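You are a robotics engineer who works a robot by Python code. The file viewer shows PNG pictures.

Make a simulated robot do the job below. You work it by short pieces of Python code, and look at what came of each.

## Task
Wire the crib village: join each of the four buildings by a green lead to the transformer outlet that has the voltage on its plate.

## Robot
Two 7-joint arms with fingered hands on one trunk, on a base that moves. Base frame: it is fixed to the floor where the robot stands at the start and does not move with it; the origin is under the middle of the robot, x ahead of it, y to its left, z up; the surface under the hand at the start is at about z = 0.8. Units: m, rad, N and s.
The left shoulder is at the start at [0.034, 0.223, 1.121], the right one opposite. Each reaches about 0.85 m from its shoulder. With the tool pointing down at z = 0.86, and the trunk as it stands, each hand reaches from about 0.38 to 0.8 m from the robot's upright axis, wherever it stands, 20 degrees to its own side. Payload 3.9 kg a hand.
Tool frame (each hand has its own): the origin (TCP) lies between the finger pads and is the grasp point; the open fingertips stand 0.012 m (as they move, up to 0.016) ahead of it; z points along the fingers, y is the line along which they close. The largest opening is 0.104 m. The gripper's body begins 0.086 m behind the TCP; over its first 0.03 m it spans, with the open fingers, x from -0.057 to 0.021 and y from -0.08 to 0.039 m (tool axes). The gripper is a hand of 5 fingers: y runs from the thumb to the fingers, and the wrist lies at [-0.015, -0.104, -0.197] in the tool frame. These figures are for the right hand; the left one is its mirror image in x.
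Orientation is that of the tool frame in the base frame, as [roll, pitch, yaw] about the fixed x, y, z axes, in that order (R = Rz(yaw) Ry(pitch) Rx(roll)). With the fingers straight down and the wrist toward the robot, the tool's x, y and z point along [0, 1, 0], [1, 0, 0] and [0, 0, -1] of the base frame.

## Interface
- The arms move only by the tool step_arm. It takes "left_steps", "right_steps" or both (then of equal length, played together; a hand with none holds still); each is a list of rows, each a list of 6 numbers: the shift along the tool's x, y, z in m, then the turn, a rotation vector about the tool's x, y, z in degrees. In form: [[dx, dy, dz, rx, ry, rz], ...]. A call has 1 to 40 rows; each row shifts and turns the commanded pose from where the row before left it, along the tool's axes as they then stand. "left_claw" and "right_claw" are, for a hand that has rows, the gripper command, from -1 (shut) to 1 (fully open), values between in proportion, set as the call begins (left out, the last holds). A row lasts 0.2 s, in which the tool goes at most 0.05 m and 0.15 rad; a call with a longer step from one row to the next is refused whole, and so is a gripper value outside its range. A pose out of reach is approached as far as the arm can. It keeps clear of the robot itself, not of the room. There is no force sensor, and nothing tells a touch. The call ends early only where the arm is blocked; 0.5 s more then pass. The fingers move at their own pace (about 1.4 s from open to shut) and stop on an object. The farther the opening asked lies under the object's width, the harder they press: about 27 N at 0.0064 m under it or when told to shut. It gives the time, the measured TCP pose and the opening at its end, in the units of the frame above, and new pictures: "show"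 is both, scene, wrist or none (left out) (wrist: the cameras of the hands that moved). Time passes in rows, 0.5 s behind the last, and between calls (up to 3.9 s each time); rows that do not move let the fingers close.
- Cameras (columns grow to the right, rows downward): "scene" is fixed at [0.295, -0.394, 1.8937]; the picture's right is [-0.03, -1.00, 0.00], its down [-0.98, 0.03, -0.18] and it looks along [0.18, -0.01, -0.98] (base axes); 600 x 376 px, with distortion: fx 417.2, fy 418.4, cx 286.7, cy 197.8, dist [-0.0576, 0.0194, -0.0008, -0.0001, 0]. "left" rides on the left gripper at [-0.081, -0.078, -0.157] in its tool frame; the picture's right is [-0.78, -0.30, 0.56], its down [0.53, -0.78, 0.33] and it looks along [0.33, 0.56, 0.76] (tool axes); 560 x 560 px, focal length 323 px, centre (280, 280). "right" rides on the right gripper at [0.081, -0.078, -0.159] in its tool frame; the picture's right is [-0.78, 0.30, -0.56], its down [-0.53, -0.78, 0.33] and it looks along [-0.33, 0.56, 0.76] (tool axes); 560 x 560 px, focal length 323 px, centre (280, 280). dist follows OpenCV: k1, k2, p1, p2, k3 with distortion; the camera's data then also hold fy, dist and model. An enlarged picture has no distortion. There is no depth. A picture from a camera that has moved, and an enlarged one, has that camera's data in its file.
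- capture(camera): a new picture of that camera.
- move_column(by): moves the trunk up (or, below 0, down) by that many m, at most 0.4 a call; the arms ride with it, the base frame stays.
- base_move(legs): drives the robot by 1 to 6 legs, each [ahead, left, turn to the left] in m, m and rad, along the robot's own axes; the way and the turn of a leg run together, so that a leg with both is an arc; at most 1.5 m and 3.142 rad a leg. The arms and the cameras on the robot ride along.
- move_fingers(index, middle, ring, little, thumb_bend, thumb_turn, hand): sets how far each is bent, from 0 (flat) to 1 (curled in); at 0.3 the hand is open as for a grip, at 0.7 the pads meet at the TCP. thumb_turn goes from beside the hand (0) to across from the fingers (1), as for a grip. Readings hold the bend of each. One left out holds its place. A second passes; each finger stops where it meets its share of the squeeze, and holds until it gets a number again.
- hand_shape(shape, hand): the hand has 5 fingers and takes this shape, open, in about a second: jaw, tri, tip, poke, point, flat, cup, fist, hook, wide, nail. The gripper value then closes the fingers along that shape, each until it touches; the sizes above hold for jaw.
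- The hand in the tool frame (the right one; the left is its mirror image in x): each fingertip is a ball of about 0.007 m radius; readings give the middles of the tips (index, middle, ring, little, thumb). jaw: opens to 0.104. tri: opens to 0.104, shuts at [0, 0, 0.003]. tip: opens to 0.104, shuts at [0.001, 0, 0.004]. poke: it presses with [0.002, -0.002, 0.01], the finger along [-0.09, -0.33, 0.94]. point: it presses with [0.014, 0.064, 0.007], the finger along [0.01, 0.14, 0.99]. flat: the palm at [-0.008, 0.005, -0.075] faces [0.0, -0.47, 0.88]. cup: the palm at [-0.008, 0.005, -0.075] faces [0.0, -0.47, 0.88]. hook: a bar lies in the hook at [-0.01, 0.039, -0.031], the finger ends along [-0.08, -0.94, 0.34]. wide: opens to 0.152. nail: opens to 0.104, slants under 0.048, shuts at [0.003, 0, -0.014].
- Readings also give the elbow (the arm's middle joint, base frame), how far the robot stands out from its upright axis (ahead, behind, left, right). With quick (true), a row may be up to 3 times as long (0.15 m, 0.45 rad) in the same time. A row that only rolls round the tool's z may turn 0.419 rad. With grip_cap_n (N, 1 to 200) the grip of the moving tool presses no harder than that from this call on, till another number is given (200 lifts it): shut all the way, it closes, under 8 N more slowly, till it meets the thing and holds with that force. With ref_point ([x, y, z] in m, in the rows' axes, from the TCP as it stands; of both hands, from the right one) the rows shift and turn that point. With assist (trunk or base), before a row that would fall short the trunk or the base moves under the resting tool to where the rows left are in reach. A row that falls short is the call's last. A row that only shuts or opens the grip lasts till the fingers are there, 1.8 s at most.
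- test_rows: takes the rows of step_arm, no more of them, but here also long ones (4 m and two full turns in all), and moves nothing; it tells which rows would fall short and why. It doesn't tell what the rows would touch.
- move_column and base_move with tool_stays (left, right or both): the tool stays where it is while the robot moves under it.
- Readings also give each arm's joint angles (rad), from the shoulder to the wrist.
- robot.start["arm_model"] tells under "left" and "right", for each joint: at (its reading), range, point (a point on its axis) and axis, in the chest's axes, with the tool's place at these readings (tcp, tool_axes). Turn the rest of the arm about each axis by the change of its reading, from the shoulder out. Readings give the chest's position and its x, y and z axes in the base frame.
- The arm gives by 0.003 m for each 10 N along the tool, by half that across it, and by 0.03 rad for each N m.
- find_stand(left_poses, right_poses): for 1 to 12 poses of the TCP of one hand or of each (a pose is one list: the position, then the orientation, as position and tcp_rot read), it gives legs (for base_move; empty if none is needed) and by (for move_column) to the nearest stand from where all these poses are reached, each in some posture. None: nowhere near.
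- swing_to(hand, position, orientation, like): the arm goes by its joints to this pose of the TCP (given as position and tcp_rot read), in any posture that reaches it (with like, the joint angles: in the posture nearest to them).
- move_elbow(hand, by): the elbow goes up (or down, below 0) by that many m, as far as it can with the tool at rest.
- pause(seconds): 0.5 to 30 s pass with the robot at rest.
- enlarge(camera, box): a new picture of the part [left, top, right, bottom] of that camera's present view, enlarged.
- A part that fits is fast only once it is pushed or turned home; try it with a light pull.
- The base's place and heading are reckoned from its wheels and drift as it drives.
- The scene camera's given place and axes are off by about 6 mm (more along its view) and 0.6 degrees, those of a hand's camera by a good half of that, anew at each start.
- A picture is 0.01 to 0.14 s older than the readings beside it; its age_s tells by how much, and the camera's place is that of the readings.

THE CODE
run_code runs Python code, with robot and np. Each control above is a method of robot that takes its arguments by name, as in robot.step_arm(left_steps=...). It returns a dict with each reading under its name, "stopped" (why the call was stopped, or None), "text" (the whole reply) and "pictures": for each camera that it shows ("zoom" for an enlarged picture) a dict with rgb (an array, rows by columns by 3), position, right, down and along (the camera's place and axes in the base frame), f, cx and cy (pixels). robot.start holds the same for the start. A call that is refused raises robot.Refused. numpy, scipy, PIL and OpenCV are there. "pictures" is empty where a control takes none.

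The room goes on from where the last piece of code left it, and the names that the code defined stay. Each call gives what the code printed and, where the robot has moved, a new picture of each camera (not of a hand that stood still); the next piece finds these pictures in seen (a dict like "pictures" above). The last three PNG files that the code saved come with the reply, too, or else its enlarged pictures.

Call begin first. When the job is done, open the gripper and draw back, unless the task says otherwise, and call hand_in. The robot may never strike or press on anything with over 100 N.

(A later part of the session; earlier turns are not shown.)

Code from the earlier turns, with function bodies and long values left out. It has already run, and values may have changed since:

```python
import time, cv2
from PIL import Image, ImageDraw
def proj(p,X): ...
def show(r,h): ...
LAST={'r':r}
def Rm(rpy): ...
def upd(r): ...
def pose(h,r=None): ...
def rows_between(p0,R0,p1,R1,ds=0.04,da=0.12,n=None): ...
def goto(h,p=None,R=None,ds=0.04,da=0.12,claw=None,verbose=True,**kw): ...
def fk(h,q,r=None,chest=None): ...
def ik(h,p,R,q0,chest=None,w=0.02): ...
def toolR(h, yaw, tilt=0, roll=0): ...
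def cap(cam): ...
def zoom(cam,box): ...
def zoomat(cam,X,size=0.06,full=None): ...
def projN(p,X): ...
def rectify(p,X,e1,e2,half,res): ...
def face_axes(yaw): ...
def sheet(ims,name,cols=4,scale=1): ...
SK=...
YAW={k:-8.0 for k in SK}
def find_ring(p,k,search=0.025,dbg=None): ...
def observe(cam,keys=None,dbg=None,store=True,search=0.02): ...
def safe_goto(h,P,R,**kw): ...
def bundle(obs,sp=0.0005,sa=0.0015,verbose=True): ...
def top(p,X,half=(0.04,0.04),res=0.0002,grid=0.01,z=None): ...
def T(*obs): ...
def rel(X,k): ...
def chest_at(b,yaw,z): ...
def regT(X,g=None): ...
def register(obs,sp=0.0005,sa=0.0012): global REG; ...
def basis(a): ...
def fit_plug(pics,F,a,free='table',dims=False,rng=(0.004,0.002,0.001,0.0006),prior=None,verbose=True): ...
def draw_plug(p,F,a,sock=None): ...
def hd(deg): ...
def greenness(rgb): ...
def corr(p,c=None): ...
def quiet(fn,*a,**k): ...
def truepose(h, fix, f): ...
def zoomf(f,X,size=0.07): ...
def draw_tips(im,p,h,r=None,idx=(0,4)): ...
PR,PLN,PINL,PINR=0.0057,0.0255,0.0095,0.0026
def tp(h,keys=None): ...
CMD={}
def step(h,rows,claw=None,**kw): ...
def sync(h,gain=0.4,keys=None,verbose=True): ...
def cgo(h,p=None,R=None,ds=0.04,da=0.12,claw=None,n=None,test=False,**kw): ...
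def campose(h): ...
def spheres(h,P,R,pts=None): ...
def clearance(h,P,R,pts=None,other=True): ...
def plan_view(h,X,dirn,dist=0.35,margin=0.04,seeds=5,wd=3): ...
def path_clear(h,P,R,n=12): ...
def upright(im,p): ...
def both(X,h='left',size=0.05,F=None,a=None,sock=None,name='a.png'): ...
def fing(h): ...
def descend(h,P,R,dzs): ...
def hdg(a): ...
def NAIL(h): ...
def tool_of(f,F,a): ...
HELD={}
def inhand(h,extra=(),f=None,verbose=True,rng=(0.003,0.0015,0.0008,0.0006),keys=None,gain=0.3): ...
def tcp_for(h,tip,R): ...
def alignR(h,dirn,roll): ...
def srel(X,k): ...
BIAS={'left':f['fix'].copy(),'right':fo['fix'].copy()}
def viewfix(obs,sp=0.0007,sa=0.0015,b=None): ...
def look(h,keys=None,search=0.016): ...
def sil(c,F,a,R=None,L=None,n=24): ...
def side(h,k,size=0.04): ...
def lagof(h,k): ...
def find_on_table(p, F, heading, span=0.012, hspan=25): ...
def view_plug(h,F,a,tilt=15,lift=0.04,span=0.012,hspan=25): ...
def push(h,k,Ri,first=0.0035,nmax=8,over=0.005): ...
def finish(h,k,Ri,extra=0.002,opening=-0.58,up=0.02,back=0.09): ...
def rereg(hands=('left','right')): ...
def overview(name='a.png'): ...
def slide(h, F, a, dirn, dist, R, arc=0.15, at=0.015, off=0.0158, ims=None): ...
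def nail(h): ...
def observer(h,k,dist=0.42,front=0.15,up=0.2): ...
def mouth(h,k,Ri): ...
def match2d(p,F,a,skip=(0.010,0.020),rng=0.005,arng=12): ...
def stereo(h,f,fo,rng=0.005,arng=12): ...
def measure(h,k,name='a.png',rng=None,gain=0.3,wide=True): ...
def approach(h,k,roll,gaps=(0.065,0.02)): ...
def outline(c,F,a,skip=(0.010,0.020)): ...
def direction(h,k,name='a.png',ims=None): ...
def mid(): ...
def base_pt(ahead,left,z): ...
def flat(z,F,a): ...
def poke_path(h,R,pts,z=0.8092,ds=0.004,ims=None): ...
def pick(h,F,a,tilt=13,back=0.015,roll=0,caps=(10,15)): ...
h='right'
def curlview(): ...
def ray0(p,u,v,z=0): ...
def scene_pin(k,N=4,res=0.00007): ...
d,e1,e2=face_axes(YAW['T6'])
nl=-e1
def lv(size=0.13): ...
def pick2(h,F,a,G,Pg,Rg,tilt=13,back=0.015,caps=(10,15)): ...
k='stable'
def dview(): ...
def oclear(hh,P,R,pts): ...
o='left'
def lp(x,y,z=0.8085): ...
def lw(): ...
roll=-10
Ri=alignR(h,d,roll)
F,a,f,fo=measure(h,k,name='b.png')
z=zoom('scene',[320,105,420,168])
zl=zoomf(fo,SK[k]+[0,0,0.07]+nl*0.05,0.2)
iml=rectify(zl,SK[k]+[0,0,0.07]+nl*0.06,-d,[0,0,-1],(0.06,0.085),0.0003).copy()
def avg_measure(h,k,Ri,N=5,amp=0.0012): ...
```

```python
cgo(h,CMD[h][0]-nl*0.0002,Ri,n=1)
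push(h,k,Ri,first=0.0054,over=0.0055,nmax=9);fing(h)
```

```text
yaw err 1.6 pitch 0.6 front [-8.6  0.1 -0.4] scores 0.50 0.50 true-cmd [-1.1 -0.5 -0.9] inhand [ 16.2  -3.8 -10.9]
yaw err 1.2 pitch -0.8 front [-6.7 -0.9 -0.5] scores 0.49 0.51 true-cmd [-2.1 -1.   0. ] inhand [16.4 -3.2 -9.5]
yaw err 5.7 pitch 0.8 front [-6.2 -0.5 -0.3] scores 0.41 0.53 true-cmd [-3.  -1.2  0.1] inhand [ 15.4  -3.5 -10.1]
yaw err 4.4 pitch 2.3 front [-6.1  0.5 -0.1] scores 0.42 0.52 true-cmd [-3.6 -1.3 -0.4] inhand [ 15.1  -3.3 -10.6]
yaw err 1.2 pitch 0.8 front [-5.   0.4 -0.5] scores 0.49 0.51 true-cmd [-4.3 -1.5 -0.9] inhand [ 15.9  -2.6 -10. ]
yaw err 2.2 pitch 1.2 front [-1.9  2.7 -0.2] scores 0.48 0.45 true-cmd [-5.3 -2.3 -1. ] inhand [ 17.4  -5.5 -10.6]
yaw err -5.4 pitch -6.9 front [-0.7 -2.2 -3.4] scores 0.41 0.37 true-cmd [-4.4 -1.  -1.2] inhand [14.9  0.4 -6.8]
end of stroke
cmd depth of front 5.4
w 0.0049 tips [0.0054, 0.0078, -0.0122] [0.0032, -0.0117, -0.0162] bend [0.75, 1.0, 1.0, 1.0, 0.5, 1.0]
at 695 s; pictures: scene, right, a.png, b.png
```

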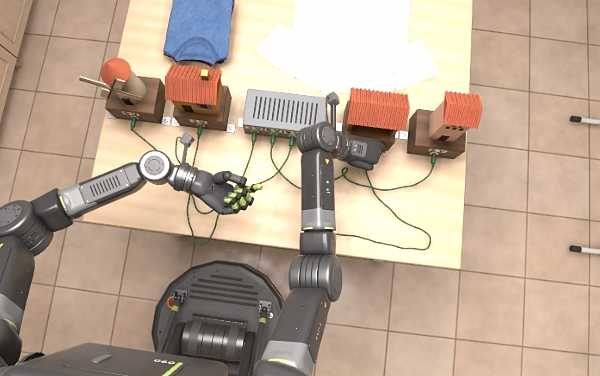

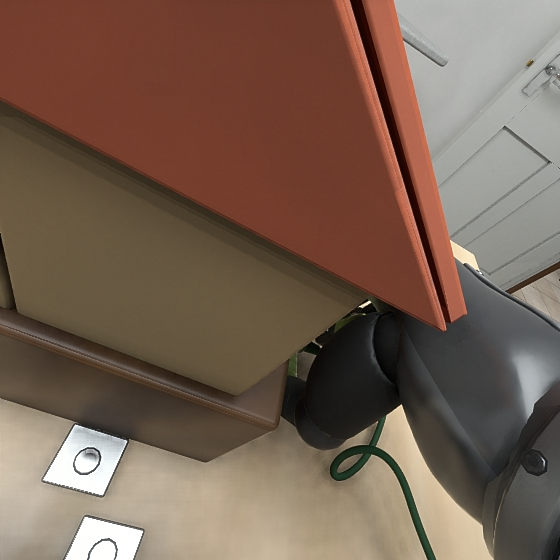

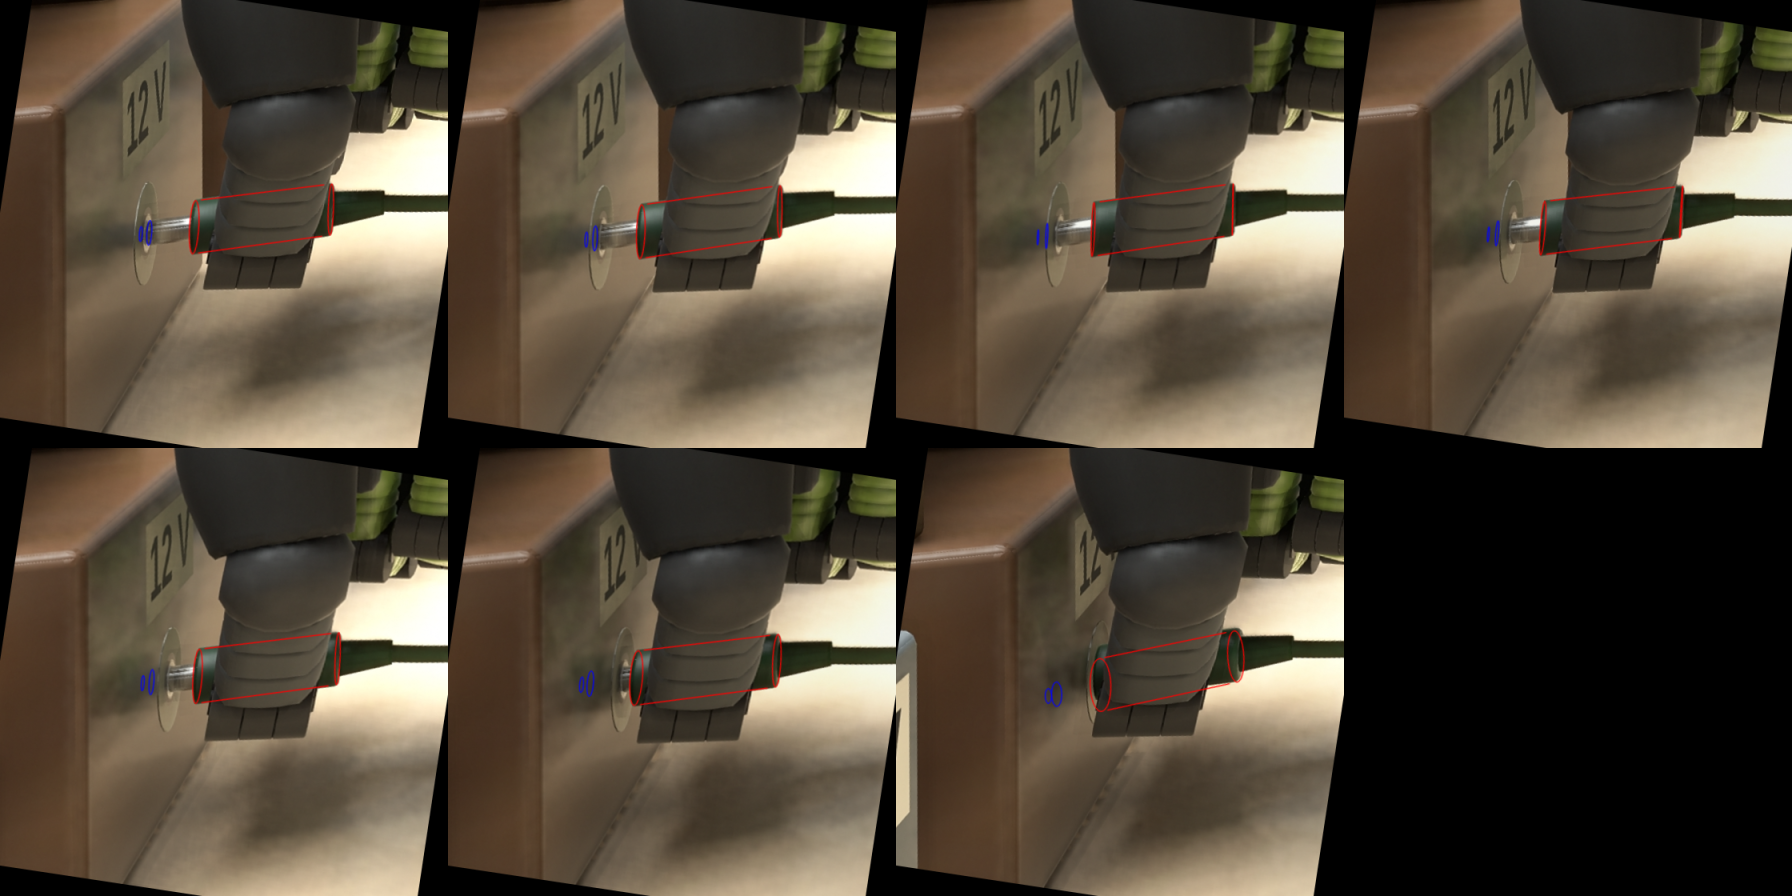

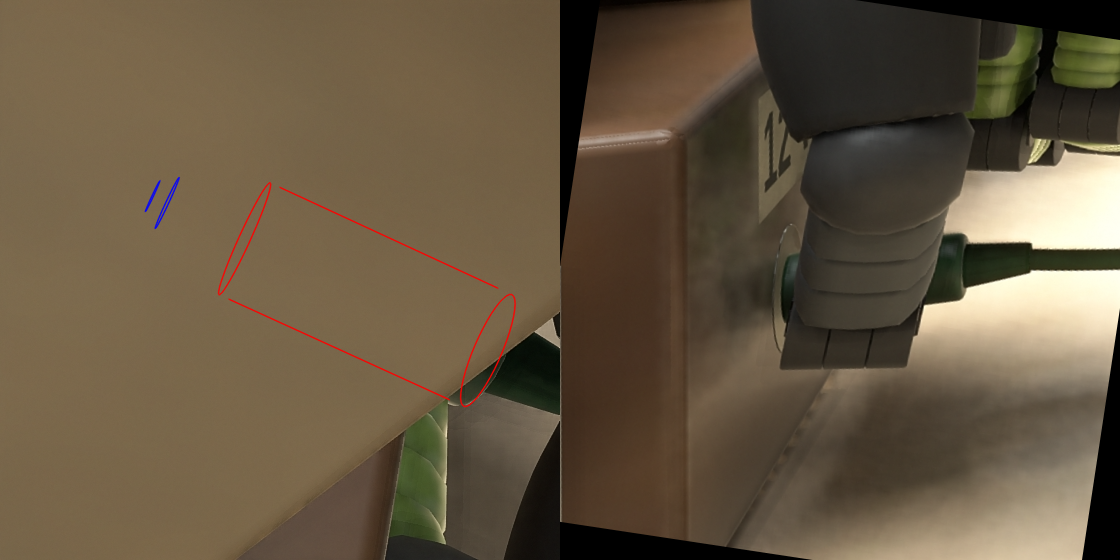

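```python
finish(h,k,Ri,extra=0.0012,opening=-0.6,up=0.032,back=0.07)
sheet([side(h,k,0.012),dview()],'b.png',2)
```

```text
[-5.2822 -1.0973 -1.3247]
[-1.3463 -1.5852 -0.9623]
pull [ 0.1574 -1.6345 -1.0621]
[-2.8596 -1.5359 -1.0625]
w 0.0208 tips [0.0037, 0.0188, -0.0134] [0.0025, -0.0187, -0.0151] bend [0.72, 0.93, 0.95, 0.96, 0.5, 1.0]
at 702 s; pictures: scene, right, a.png, b.png
```

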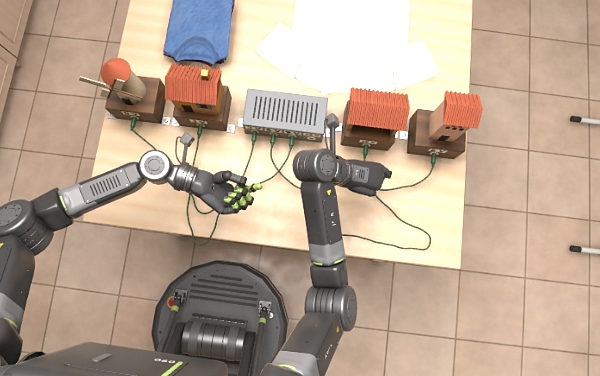

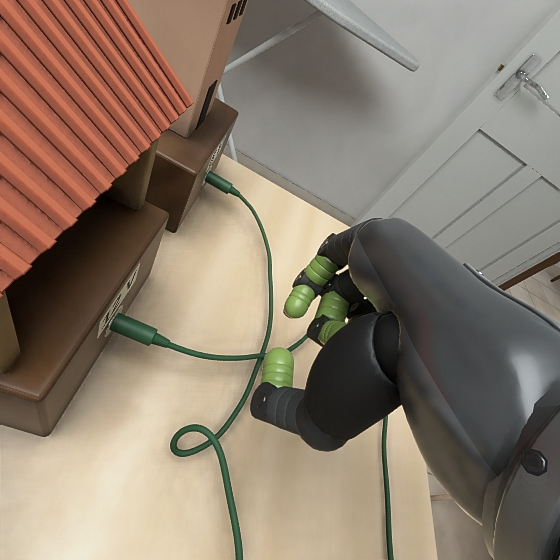

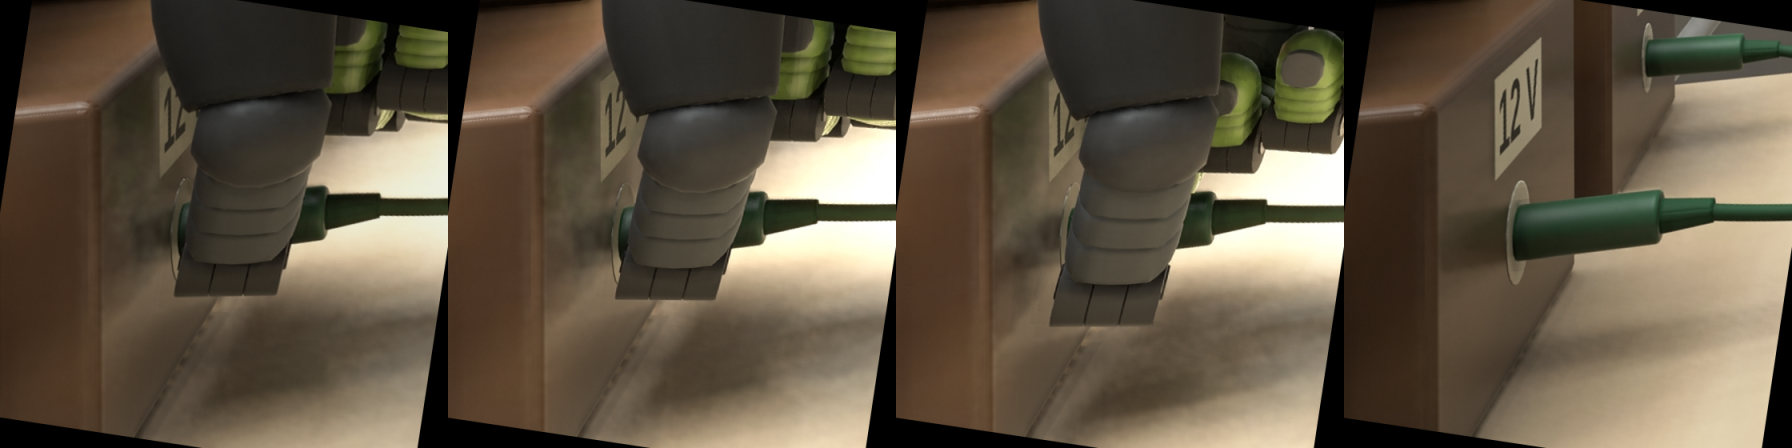

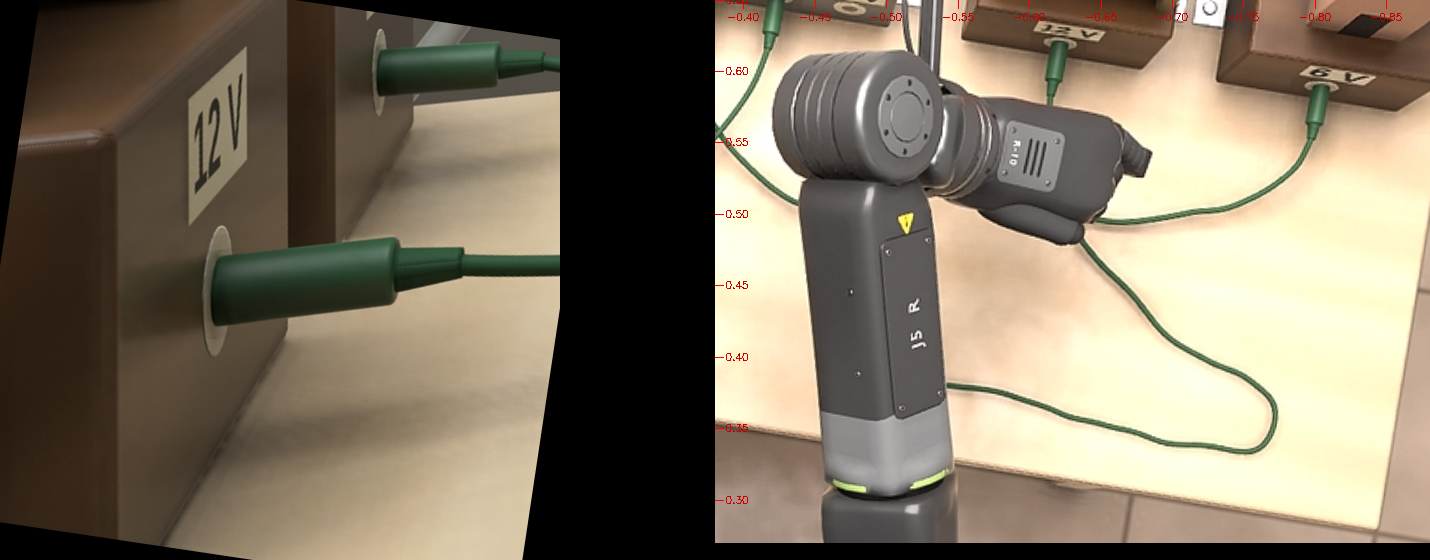

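```python
fo=cap(o);z=zoomf(fo,np.array([0.41,-0.485,0.805]),0.14);im0=top(z,[0.41,-0.49,0.8058],(0.06,0.06),0.00025,0.01)
CMD[o]=list(pose(o));cgo(o,CMD[o][0]+nl*0.2+[0,0,0.02],test=True)
cgo(h,np.array([0.46,-0.55,0.90]),toolR(h,16,15,0),test=True,da=0.1)
step(h,[[0]*6]*4,claw=-0.55,grip_cap_n=5);fing(h)
F,a,im=view_plug(h,np.array([0.425,-0.477,0.8058]),hd(18),lift=0.05,span=0.025,hspan=35)
print(F,hdg(a),LAST['r']['right_joint angles'])
sheet([im0,im],'a.png',2)
```

```text
w 0.0233 tips [0.003, 0.0189, -0.0131] [0.003, -0.0202, -0.0144] bend [0.72, 0.93, 0.95, 0.96, 0.5, 1.0]
right true [ 0.3822 -0.489   0.8562] rings 0 true-cmd [-0.   1.9  0.4] [-0.25 -0.1  -0.3 ]
coarse score 0.90 [ 0.4253 -0.4767  0.8058] 16.0
plug F [ 0.4249 -0.4763  0.8058] heading 17.1 pitch 0.0 n [77] med res 0.20 
[ 0.4249 -0.4763  0.8058] 17.144338369042053 [-0.122, 0.517, -0.213, 2.29, -0.161, -1.71, 1.522]
at 709 s; pictures: scene, right, left, a.png
```

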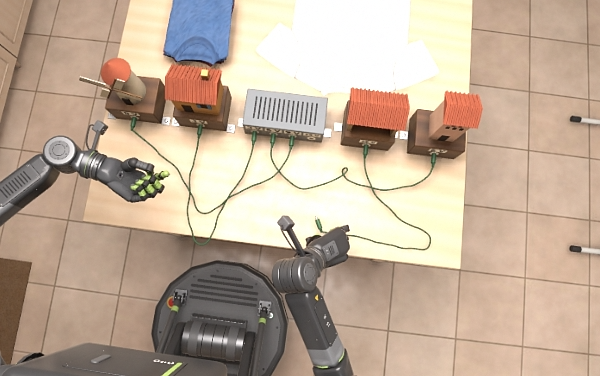

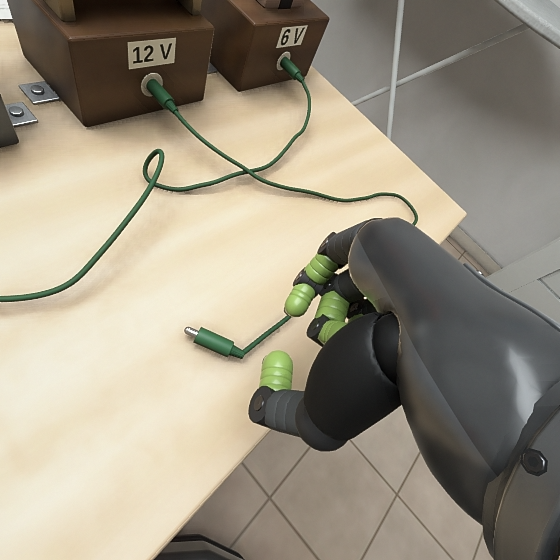

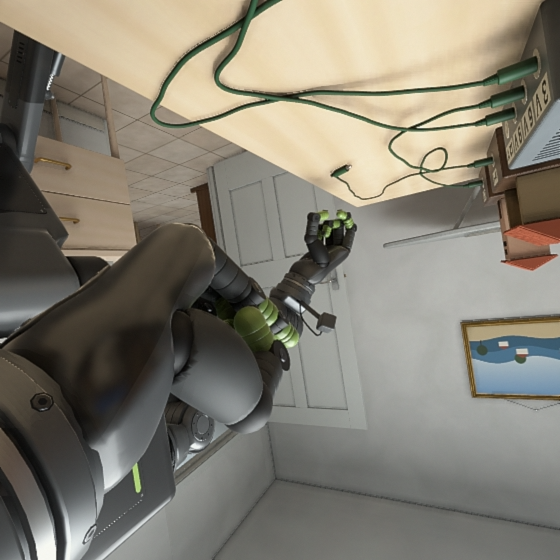

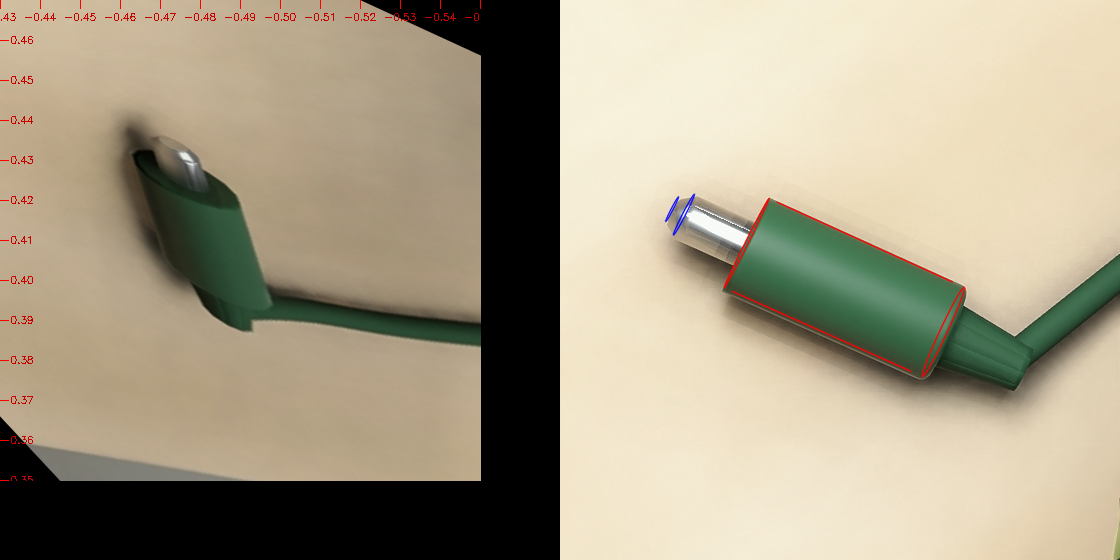

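```python
ims=pick(h,F,a);sheet(ims,'a.png',2);print(HELD[h])
```

```text
dz 0.0030 true-goal [-0.3  0.4  3.5]
dz 0.0000 true-goal [0.1 0.1 0.9]
dz -0.0015 true-goal [-0.   0.9 -1.1]
dz -0.0025 true-goal [ 0.2  1.  -1.2]
w 0.0076 tips [0.004, 0.0094, -0.0137] [0.0035, -0.0131, -0.0159] bend [0.75, 0.97, 0.99, 0.99, 0.5, 1.0]
w 0.0071 tips [0.0047, 0.0089, -0.014] [0.0024, -0.0131, -0.0152] bend [0.75, 0.98, 0.99, 1.0, 0.5, 1.0]
w 0.0053 tips [0.0036, 0.0088, -0.0131] [0.0024, -0.0131, -0.0152] bend [0.75, 1.0, 1.0, 1.0, 0.5, 1.0]
held score 0.49
(array([ 0.018 , -0.0014, -0.0076]), array([ 0.9687, -0.0436,  0.2442]))
at 717 s; pictures: scene, right, a.png
```

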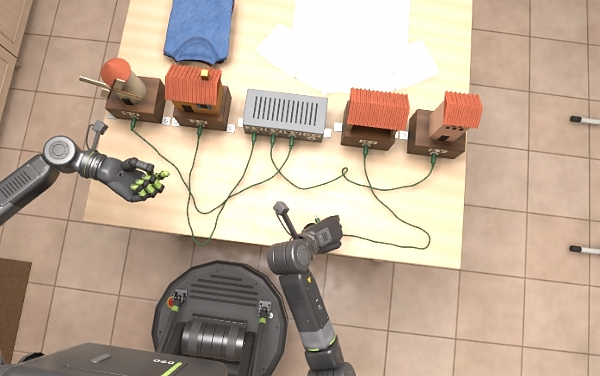

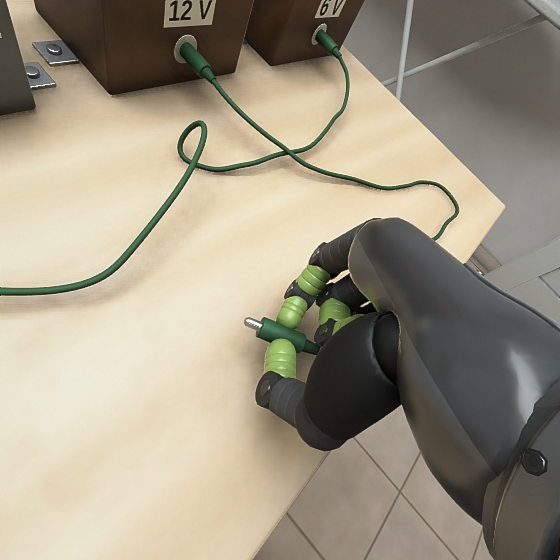

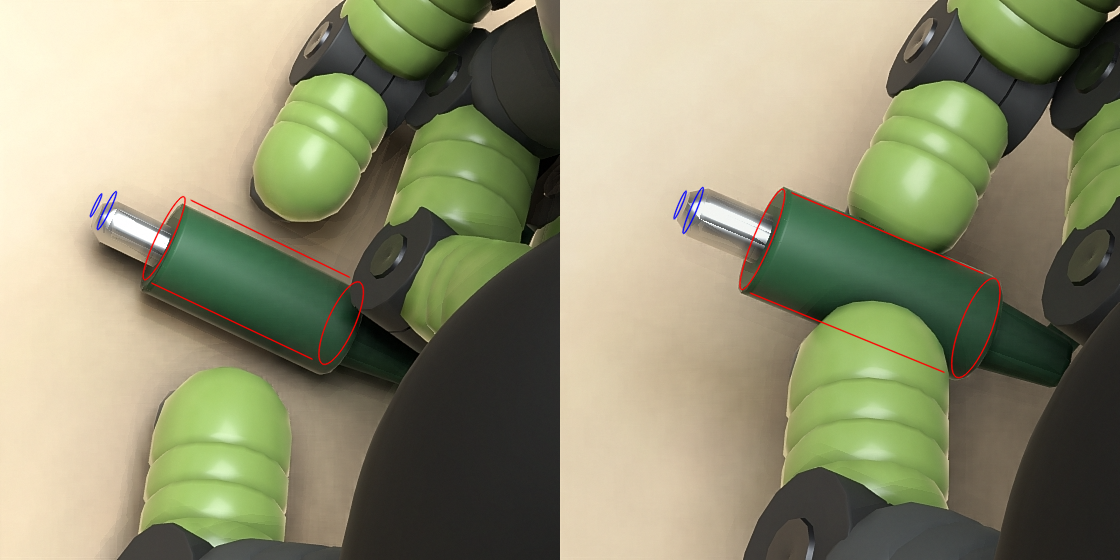

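```python
k='T12';roll=13
cgo(h,CMD[h][0]+[0.01,0,0.055],ds=0.012)
Ri=alignR(h,d,roll)
cgo(h,tcp_for(h,SK[k]-d*0.06+[0,0,0.04],Ri),Ri,ds=0.012,da=0.06,test=True);fing(h);print(LAST['r']['right_joint angles'])
print(observer(h,k,dist=0.42,front=0.17,up=0.3))
F,a,f,fo=measure(h,k)
```

```text
w 0.0053 tips [0.0036, 0.0088, -0.0131] [0.0024, -0.0131, -0.0152] bend [0.75, 1.0, 1.0, 1.0, 0.5, 1.0]
[0.504, 0.098, -0.22, 1.576, -0.284, -1.925, 1.761]
view cost 0.000 q [ 0.79  0.66 -1.16  1.56  2.55 -0.94  1.89] P [ 0.4929 -0.2122  1.0059] cam [ 0.6107 -0.067   0.9545] dir [-0.01  0.95  0.3 ] dist 0.42 clear 0.052
path clearance 0.045852898655380295
left at [ 0.4915 -0.2134  1.0069] err mm [-1.4 -1.2  1. ] deg [ 0.01 -0.22 -0.  ] q [0.737, 0.644, -1.066, 1.571, 2.471, -0.97, 1.932]
True
rings [] ['T12'] scores 0.53 0.64 gap [0.5 0.2] in tool mid [  1.1  -1.8 -10.8] tilt 12.2
   TIP (depth,left,up) mm [-59.4   0.6  40.8] yaw err 0.4 pitch 1.8 true-cmd [ 1.8 -0.9  0.5]
at 722 s; pictures: scene, right, left, a.png
```

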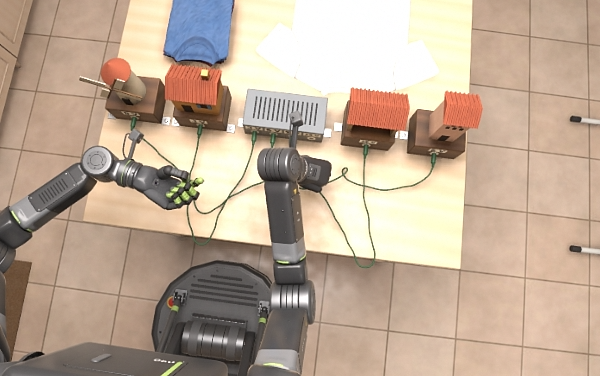

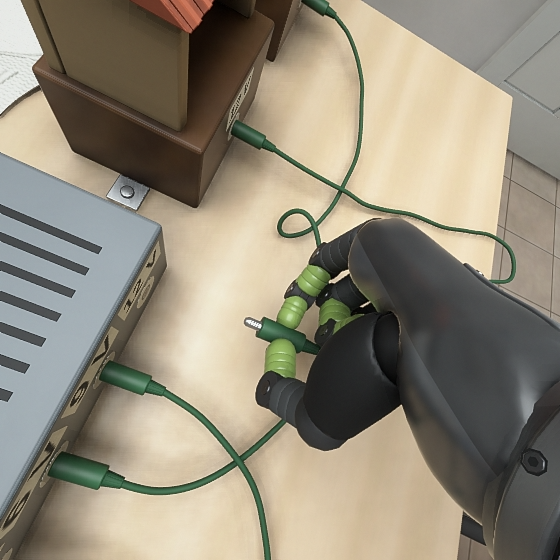

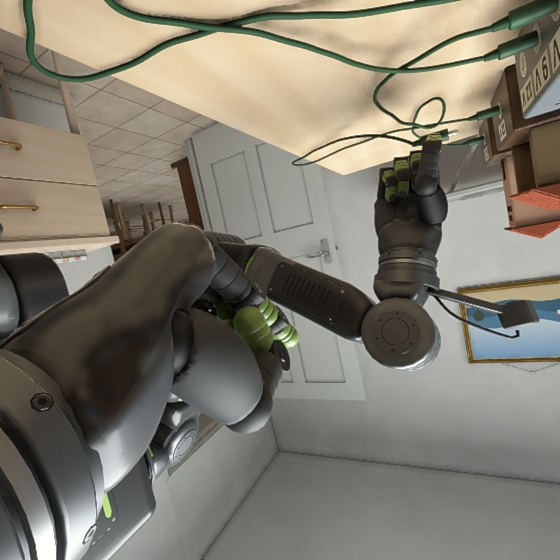

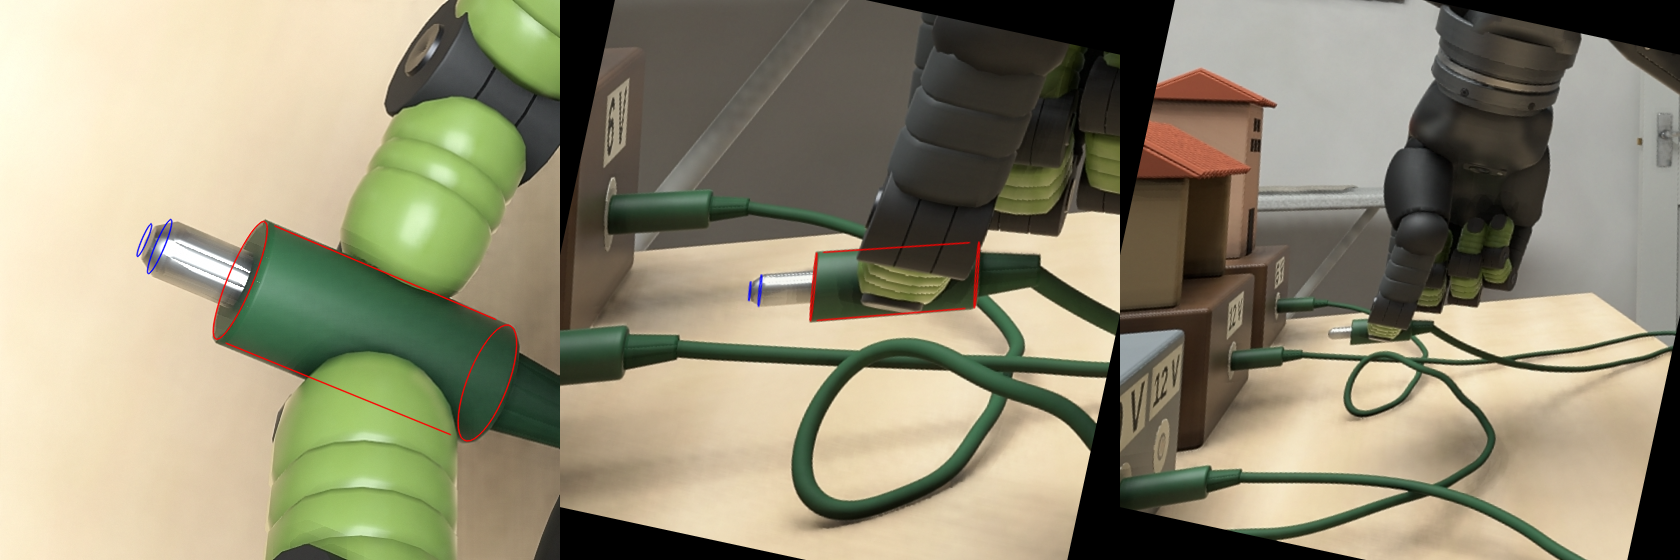

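```python
Ri=alignR(h,d,roll)
rows=rows_between(CMD[h][0],CMD[h][1],tcp_for(h,SK[k]+d*0.018,Ri),Ri,0.02,0.1);print(robot.test_rows(right_steps=rows)['text'])
cgo(h,tcp_for(h,SK[k]-d*0.04+[0,0,0.02],Ri),Ri,ds=0.008,da=0.05,test=True)
Ri=approach(h,k,roll,(0.02,));fing(h);print(LAST['r']['right_joint angles'])
```

```text
every row is in reach
right fingertips at the last pose, as now bent (base frame): [[0.628, -0.483, 0.83], [0.609, -0.476, 0.873], [0.591, -0.471, 0.877], [0.579, -0.468, 0.88], [0.631, -0.462, 0.836]]
rings [] [] scores 0.51 0.54 gap [0.4 0.2] in tool mid [  3.2  -3.4 -11.5] tilt 12.3
   TIP (depth,left,up) mm [-17.4  -0.    0.8] yaw err -3.6 pitch -0.7 true-cmd [ 0.5  0.2 -0.2]
w 0.0053 tips [0.0036, 0.0088, -0.0131] [0.0039, -0.013, -0.0149] bend [0.75, 1.0, 1.0, 1.0, 0.5, 1.0]
[0.607, 0.077, -0.234, 1.274, -0.265, -1.765, 1.813]
at 725 s; pictures: scene, right, b20.png
```

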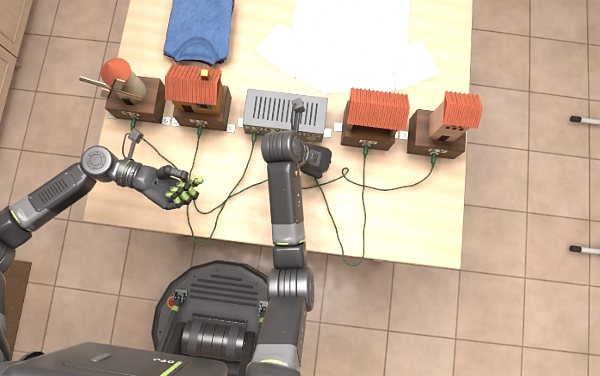

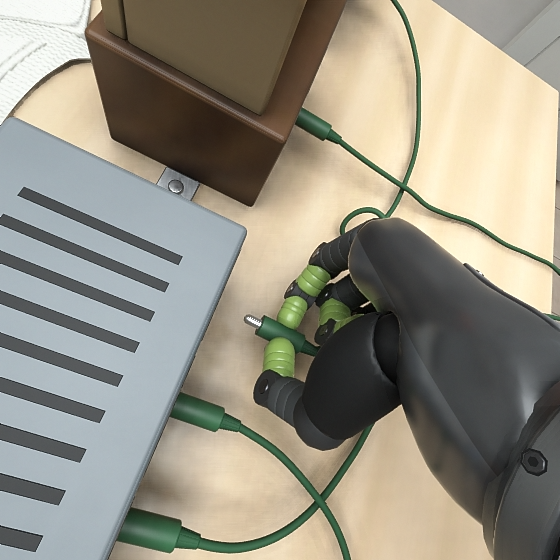

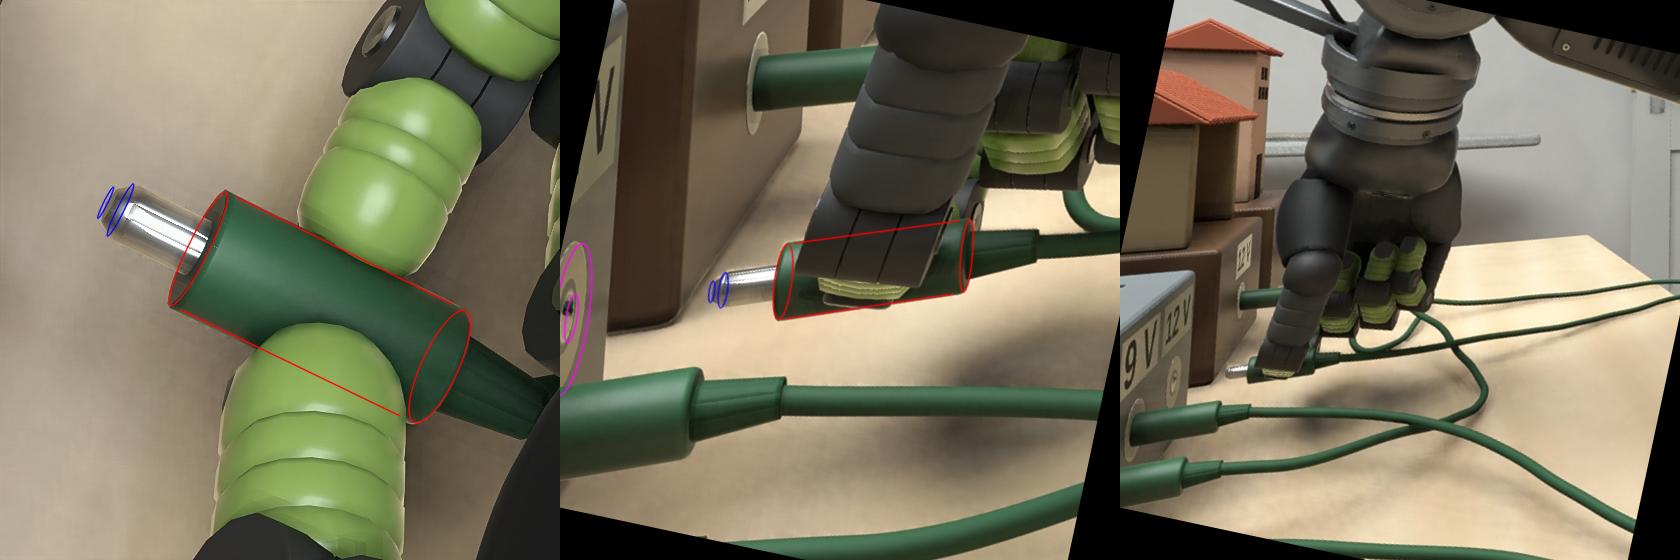

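```python
Ri=alignR(h,d,roll)
cgo(h,tcp_for(h,SK[k]-d*0.008,Ri),Ri,ds=0.004,test=True)
m=avg_measure(h,k,Ri,4)
F,a,f,fo=measure(h,k,name='a.png',gain=0);fing(h)
Image.fromarray(side(h,k,0.02)).save('b.png');print(BIAS)
```

```text
[[-7.1 -1.6 -0.1 -0.2  0.2]
 [-7.5 -2.9 -1.  -0.2  0. ]
 [-7.5 -1.1 -0.6 -0.4 -0.1]
 [-6.9 -1.8  0.3  0.9  0.5]]
mean [-7.25 -1.85 -0.33  0.02  0.16]
(array([ 0.0179, -0.0019, -0.0083]), array([ 0.9774, -0.0002,  0.2114]))
rings [] [] scores 0.48 0.62 gap [0.4 0.2] in tool mid [  2.3  -2.4 -10.8] tilt 12.1
   TIP (depth,left,up) mm [-6.8 -1.6  0.2] yaw err 0.9 pitch 0.5 true-cmd [ 1.6 -1.5  1. ]
w 0.0055 tips [0.004, 0.0079, -0.0139] [0.0039, -0.013, -0.0149] bend [0.75, 1.0, 1.0, 1.0, 0.5, 1.0]
{'left': array([ 0.0003,  0.0005,  0.0001, -0.0004,  0.0001,  0.0013]), 'right': array([-0.0003,  0.0004, -0.0001, -0.0004, -0.0005, -0.0002])}
at 728 s; pictures: scene, right, a.png, b.png
```

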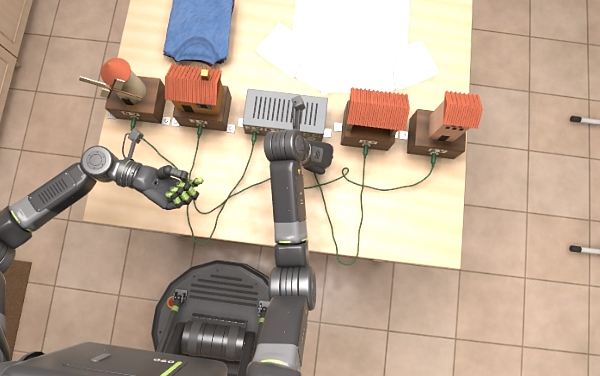

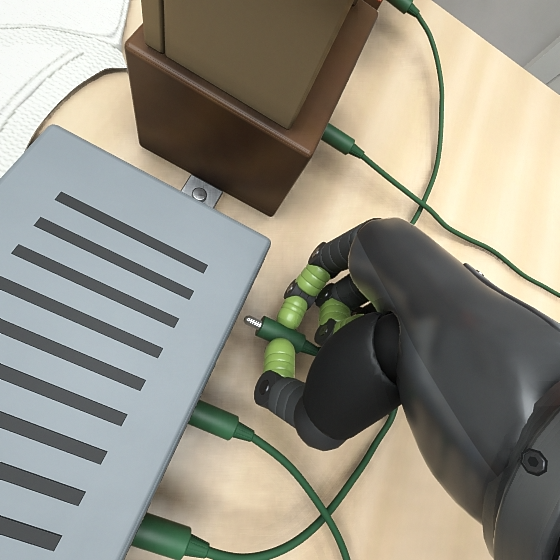

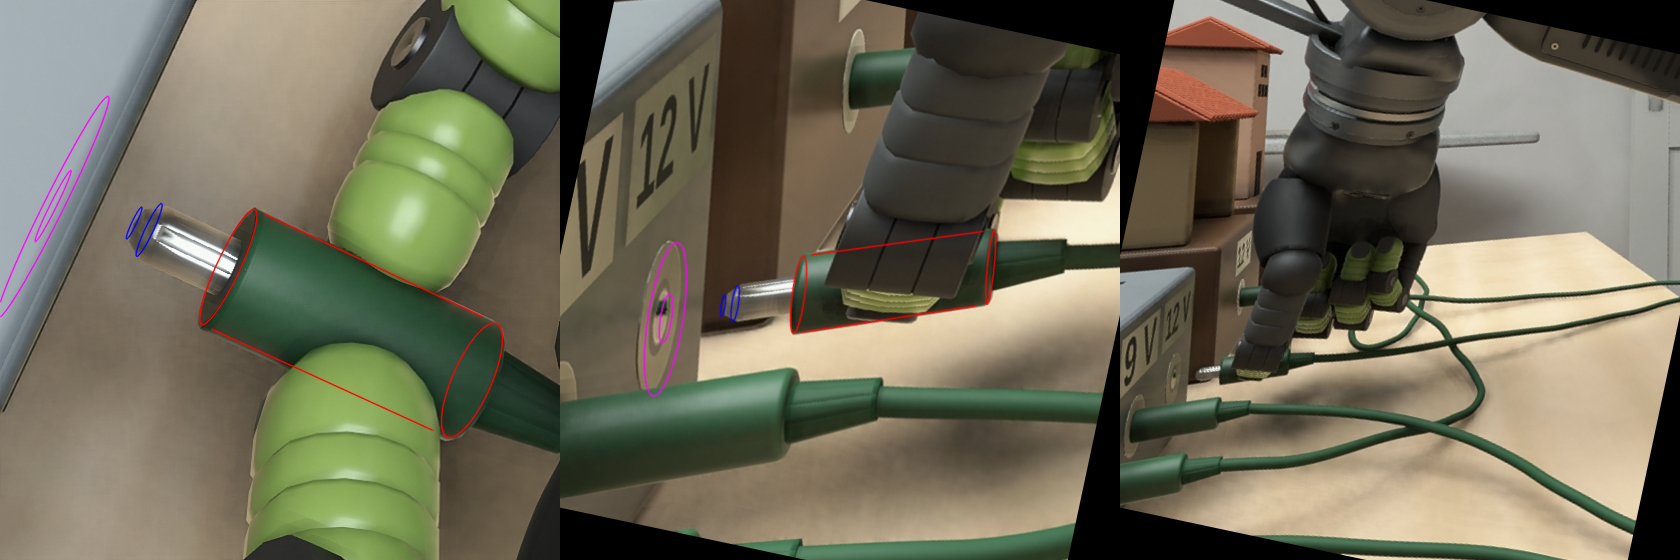

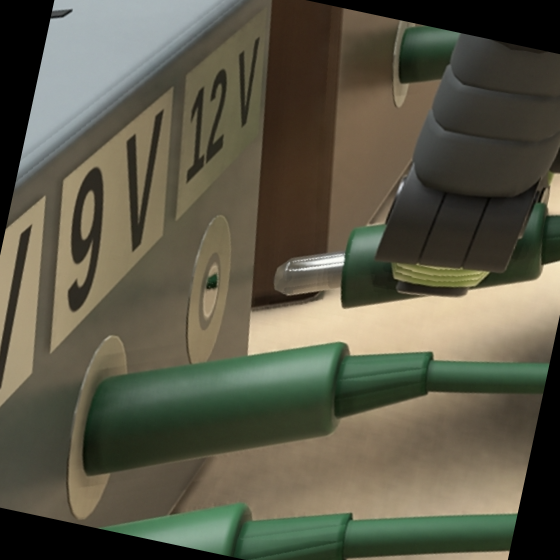

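```python
def lateral_check(h,k,dep=0.019):
    d,e1,e2=face_axes(YAW[k]);nl=-e1
    f=cap(h);f['fix']=BIAS[h].copy();out={}
    for kk in ('T6','T9',k,'stable'):
        dd=dep if kk!=k else None
        if kk==k:
            P,R=truepose(h,f['fix'],f);Fq=P+R@HELD[h][0];dd=-(Fq-SK[k])@d+0.003
        X=SK[kk]-d*dd;z=zoomf(f,X,0.05)
        if z is None: continue
        im=rectify(z,X,-nl,-d,(0.018,0.0012),0.0001).astype(float);g=(im[...,1]-(im[...,0]+im[...,2])/2)/(im.sum(2)/3+15)
        pr=g.mean(0);th=0.5*np.percentile(pr,80);idx=np.where(pr>th)[0]
        c=(len(pr)-1)/2;print(kk,'centre left mm %.2f width %.1f'%(-((idx[0]+idx[-1])/2-c)*0.1,(idx[-1]-idx[0])*0.1))
        out[kk]=rectify(z,X,-nl,-d,(0.018,0.018),0.0001).copy();cv2.line(out[kk],(180,0),(180,360),(255,0,0),1)
    return list(out.values())
ims=lateral_check(h,k);sheet(ims,'a.png',4)
```

```text
T6 centre left mm 0.25 width 11.9
T9 centre left mm 0.30 width 11.2
T12 centre left mm -2.05 width 11.5
stable centre left mm -0.55 width 16.3
at 728 s; pictures: a.png
```

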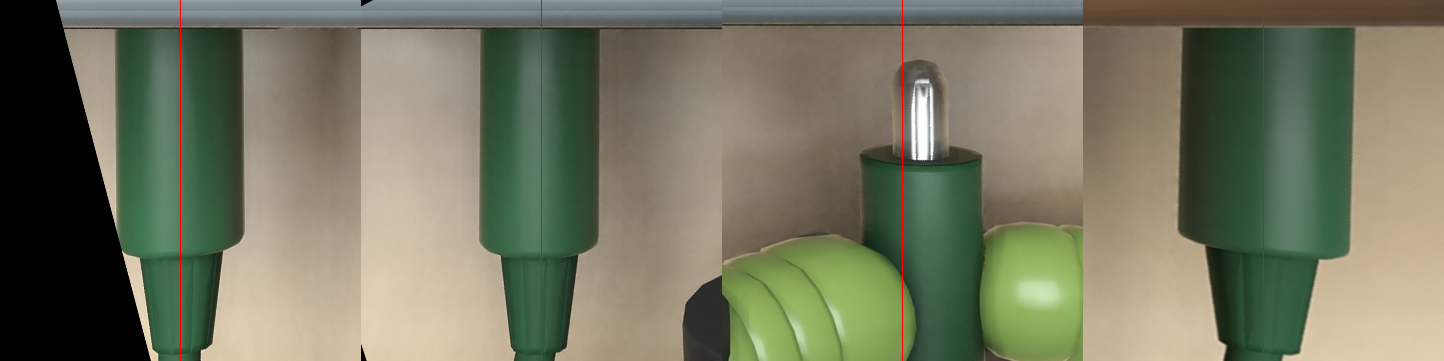

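```python
cgo(h,CMD[h][0]+nl*0.0019+d*0.0042,Ri,n=3)
F,a,f,fo=measure(h,k,name=None,gain=0)
ims=lateral_check(h,k);sheet(ims[1:3]+[side(h,k,0.02)],'a.png',3)
```

```text
rings [] [] scores 0.51 0.55 gap [0.8 0.4] in tool mid [  3.1  -2.6 -12. ] tilt 12.2
   TIP (depth,left,up) mm [-3.3  0.5 -0.2] yaw err 0.8 pitch 0.4 true-cmd [ 0.6 -1.  -0.7]
T6 centre left mm 0.15 width 11.9
T9 centre left mm 0.20 width 11.2
T12 centre left mm 0.10 width 11.6
stable centre left mm -1.05 width 16.5
at 729 s; pictures: scene, right, a.png
```

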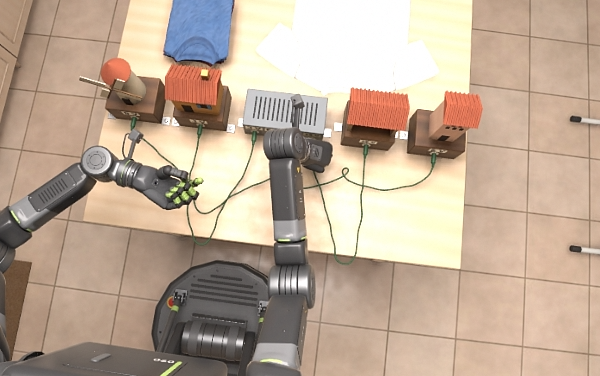

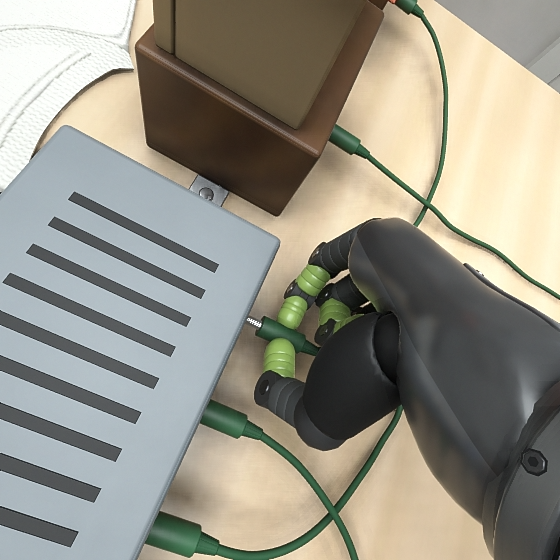

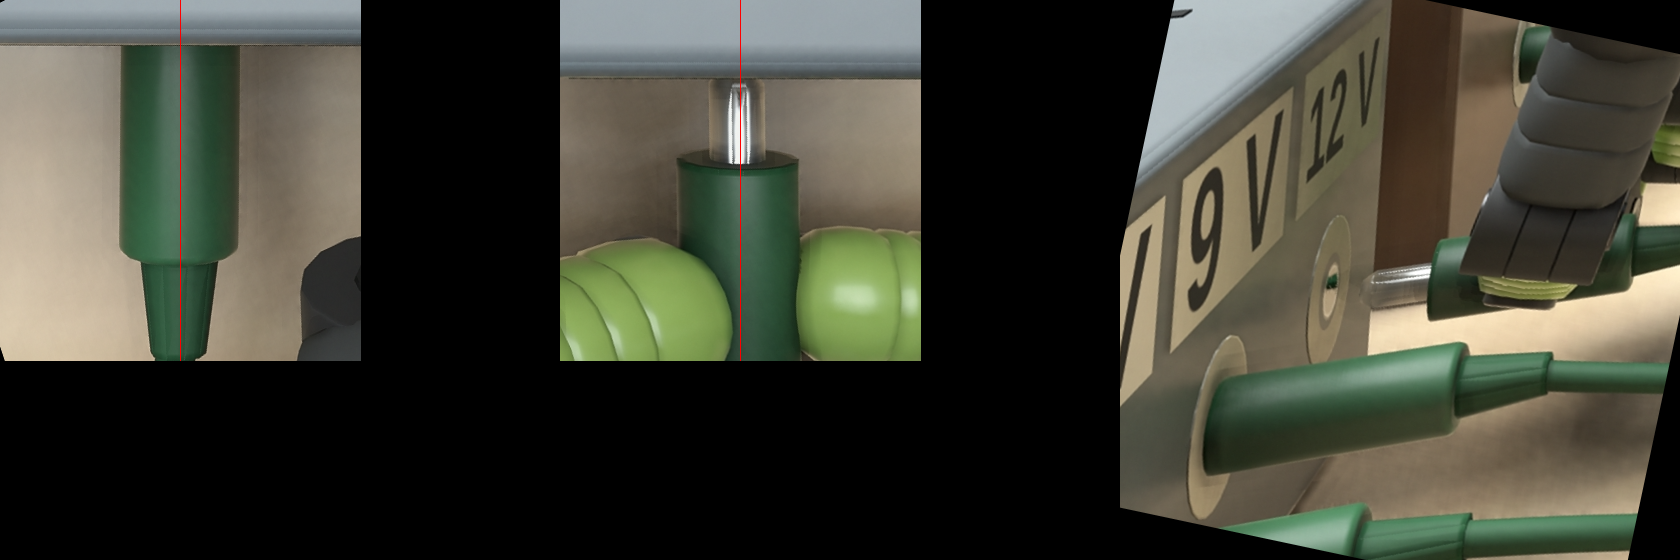

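```python
cgo(h,CMD[h][0]+[0,0,0.0009],Ri,n=2)
im0=side(h,k,0.02);Image.fromarray(im0).save('c.png')
push(h,k,Ri,first=0.006,over=0.0055,nmax=9);fing(h)
```

```text
yaw err -0.7 pitch -0.5 front [-8.2  0.5  0.8] scores 0.52 0.53 true-cmd [-0.9 -0.8 -0.6] inhand [17.9 -3.  -8.8]
yaw err 0.9 pitch -0.1 front [-6.4 -1.2  0.3] scores 0.44 0.54 true-cmd [-0.7 -1.  -0. ] inhand [17.  -1.3 -8.4]
yaw err -0.5 pitch -0.2 front [-5.5  1.3  0.2] scores 0.44 0.52 true-cmd [-1.9 -0.3 -1.1] inhand [16.6 -3.2 -9.1]
yaw err 1.3 pitch 1.0 front [-4.4 -0.5 -0.3] scores 0.40 0.54 true-cmd [-3.1 -1.3  0.2] inhand [16.1 -2.1 -7.6]
yaw err 2.4 pitch 2.2 front [-4.7  0.4  0.6] scores 0.37 0.56 true-cmd [-4.3 -1.5 -1.4] inhand [ 15.   -3.4 -10. ]
yaw err 1.6 pitch 0.9 front [-0.5  2.1  1. ] scores 0.42 0.48 true-cmd [-2.5 -1.3 -1.4] inhand [14.9 -4.4 -9.8]
yaw err 2.6 pitch -0.1 front [-0.4  1.4  0.8] scores 0.41 0.53 true-cmd [-2.5 -1.5 -1.1] inhand [14.3 -3.7 -9.5]
end of stroke
cmd depth of front 5.5
w 0.0044 tips [0.0047, 0.0086, -0.0129] [0.002, -0.0121, -0.0157] bend [0.75, 1.0, 1.0, 1.0, 0.5, 1.0]
at 735 s; pictures: scene, right, c.png, a.png, b.png
```

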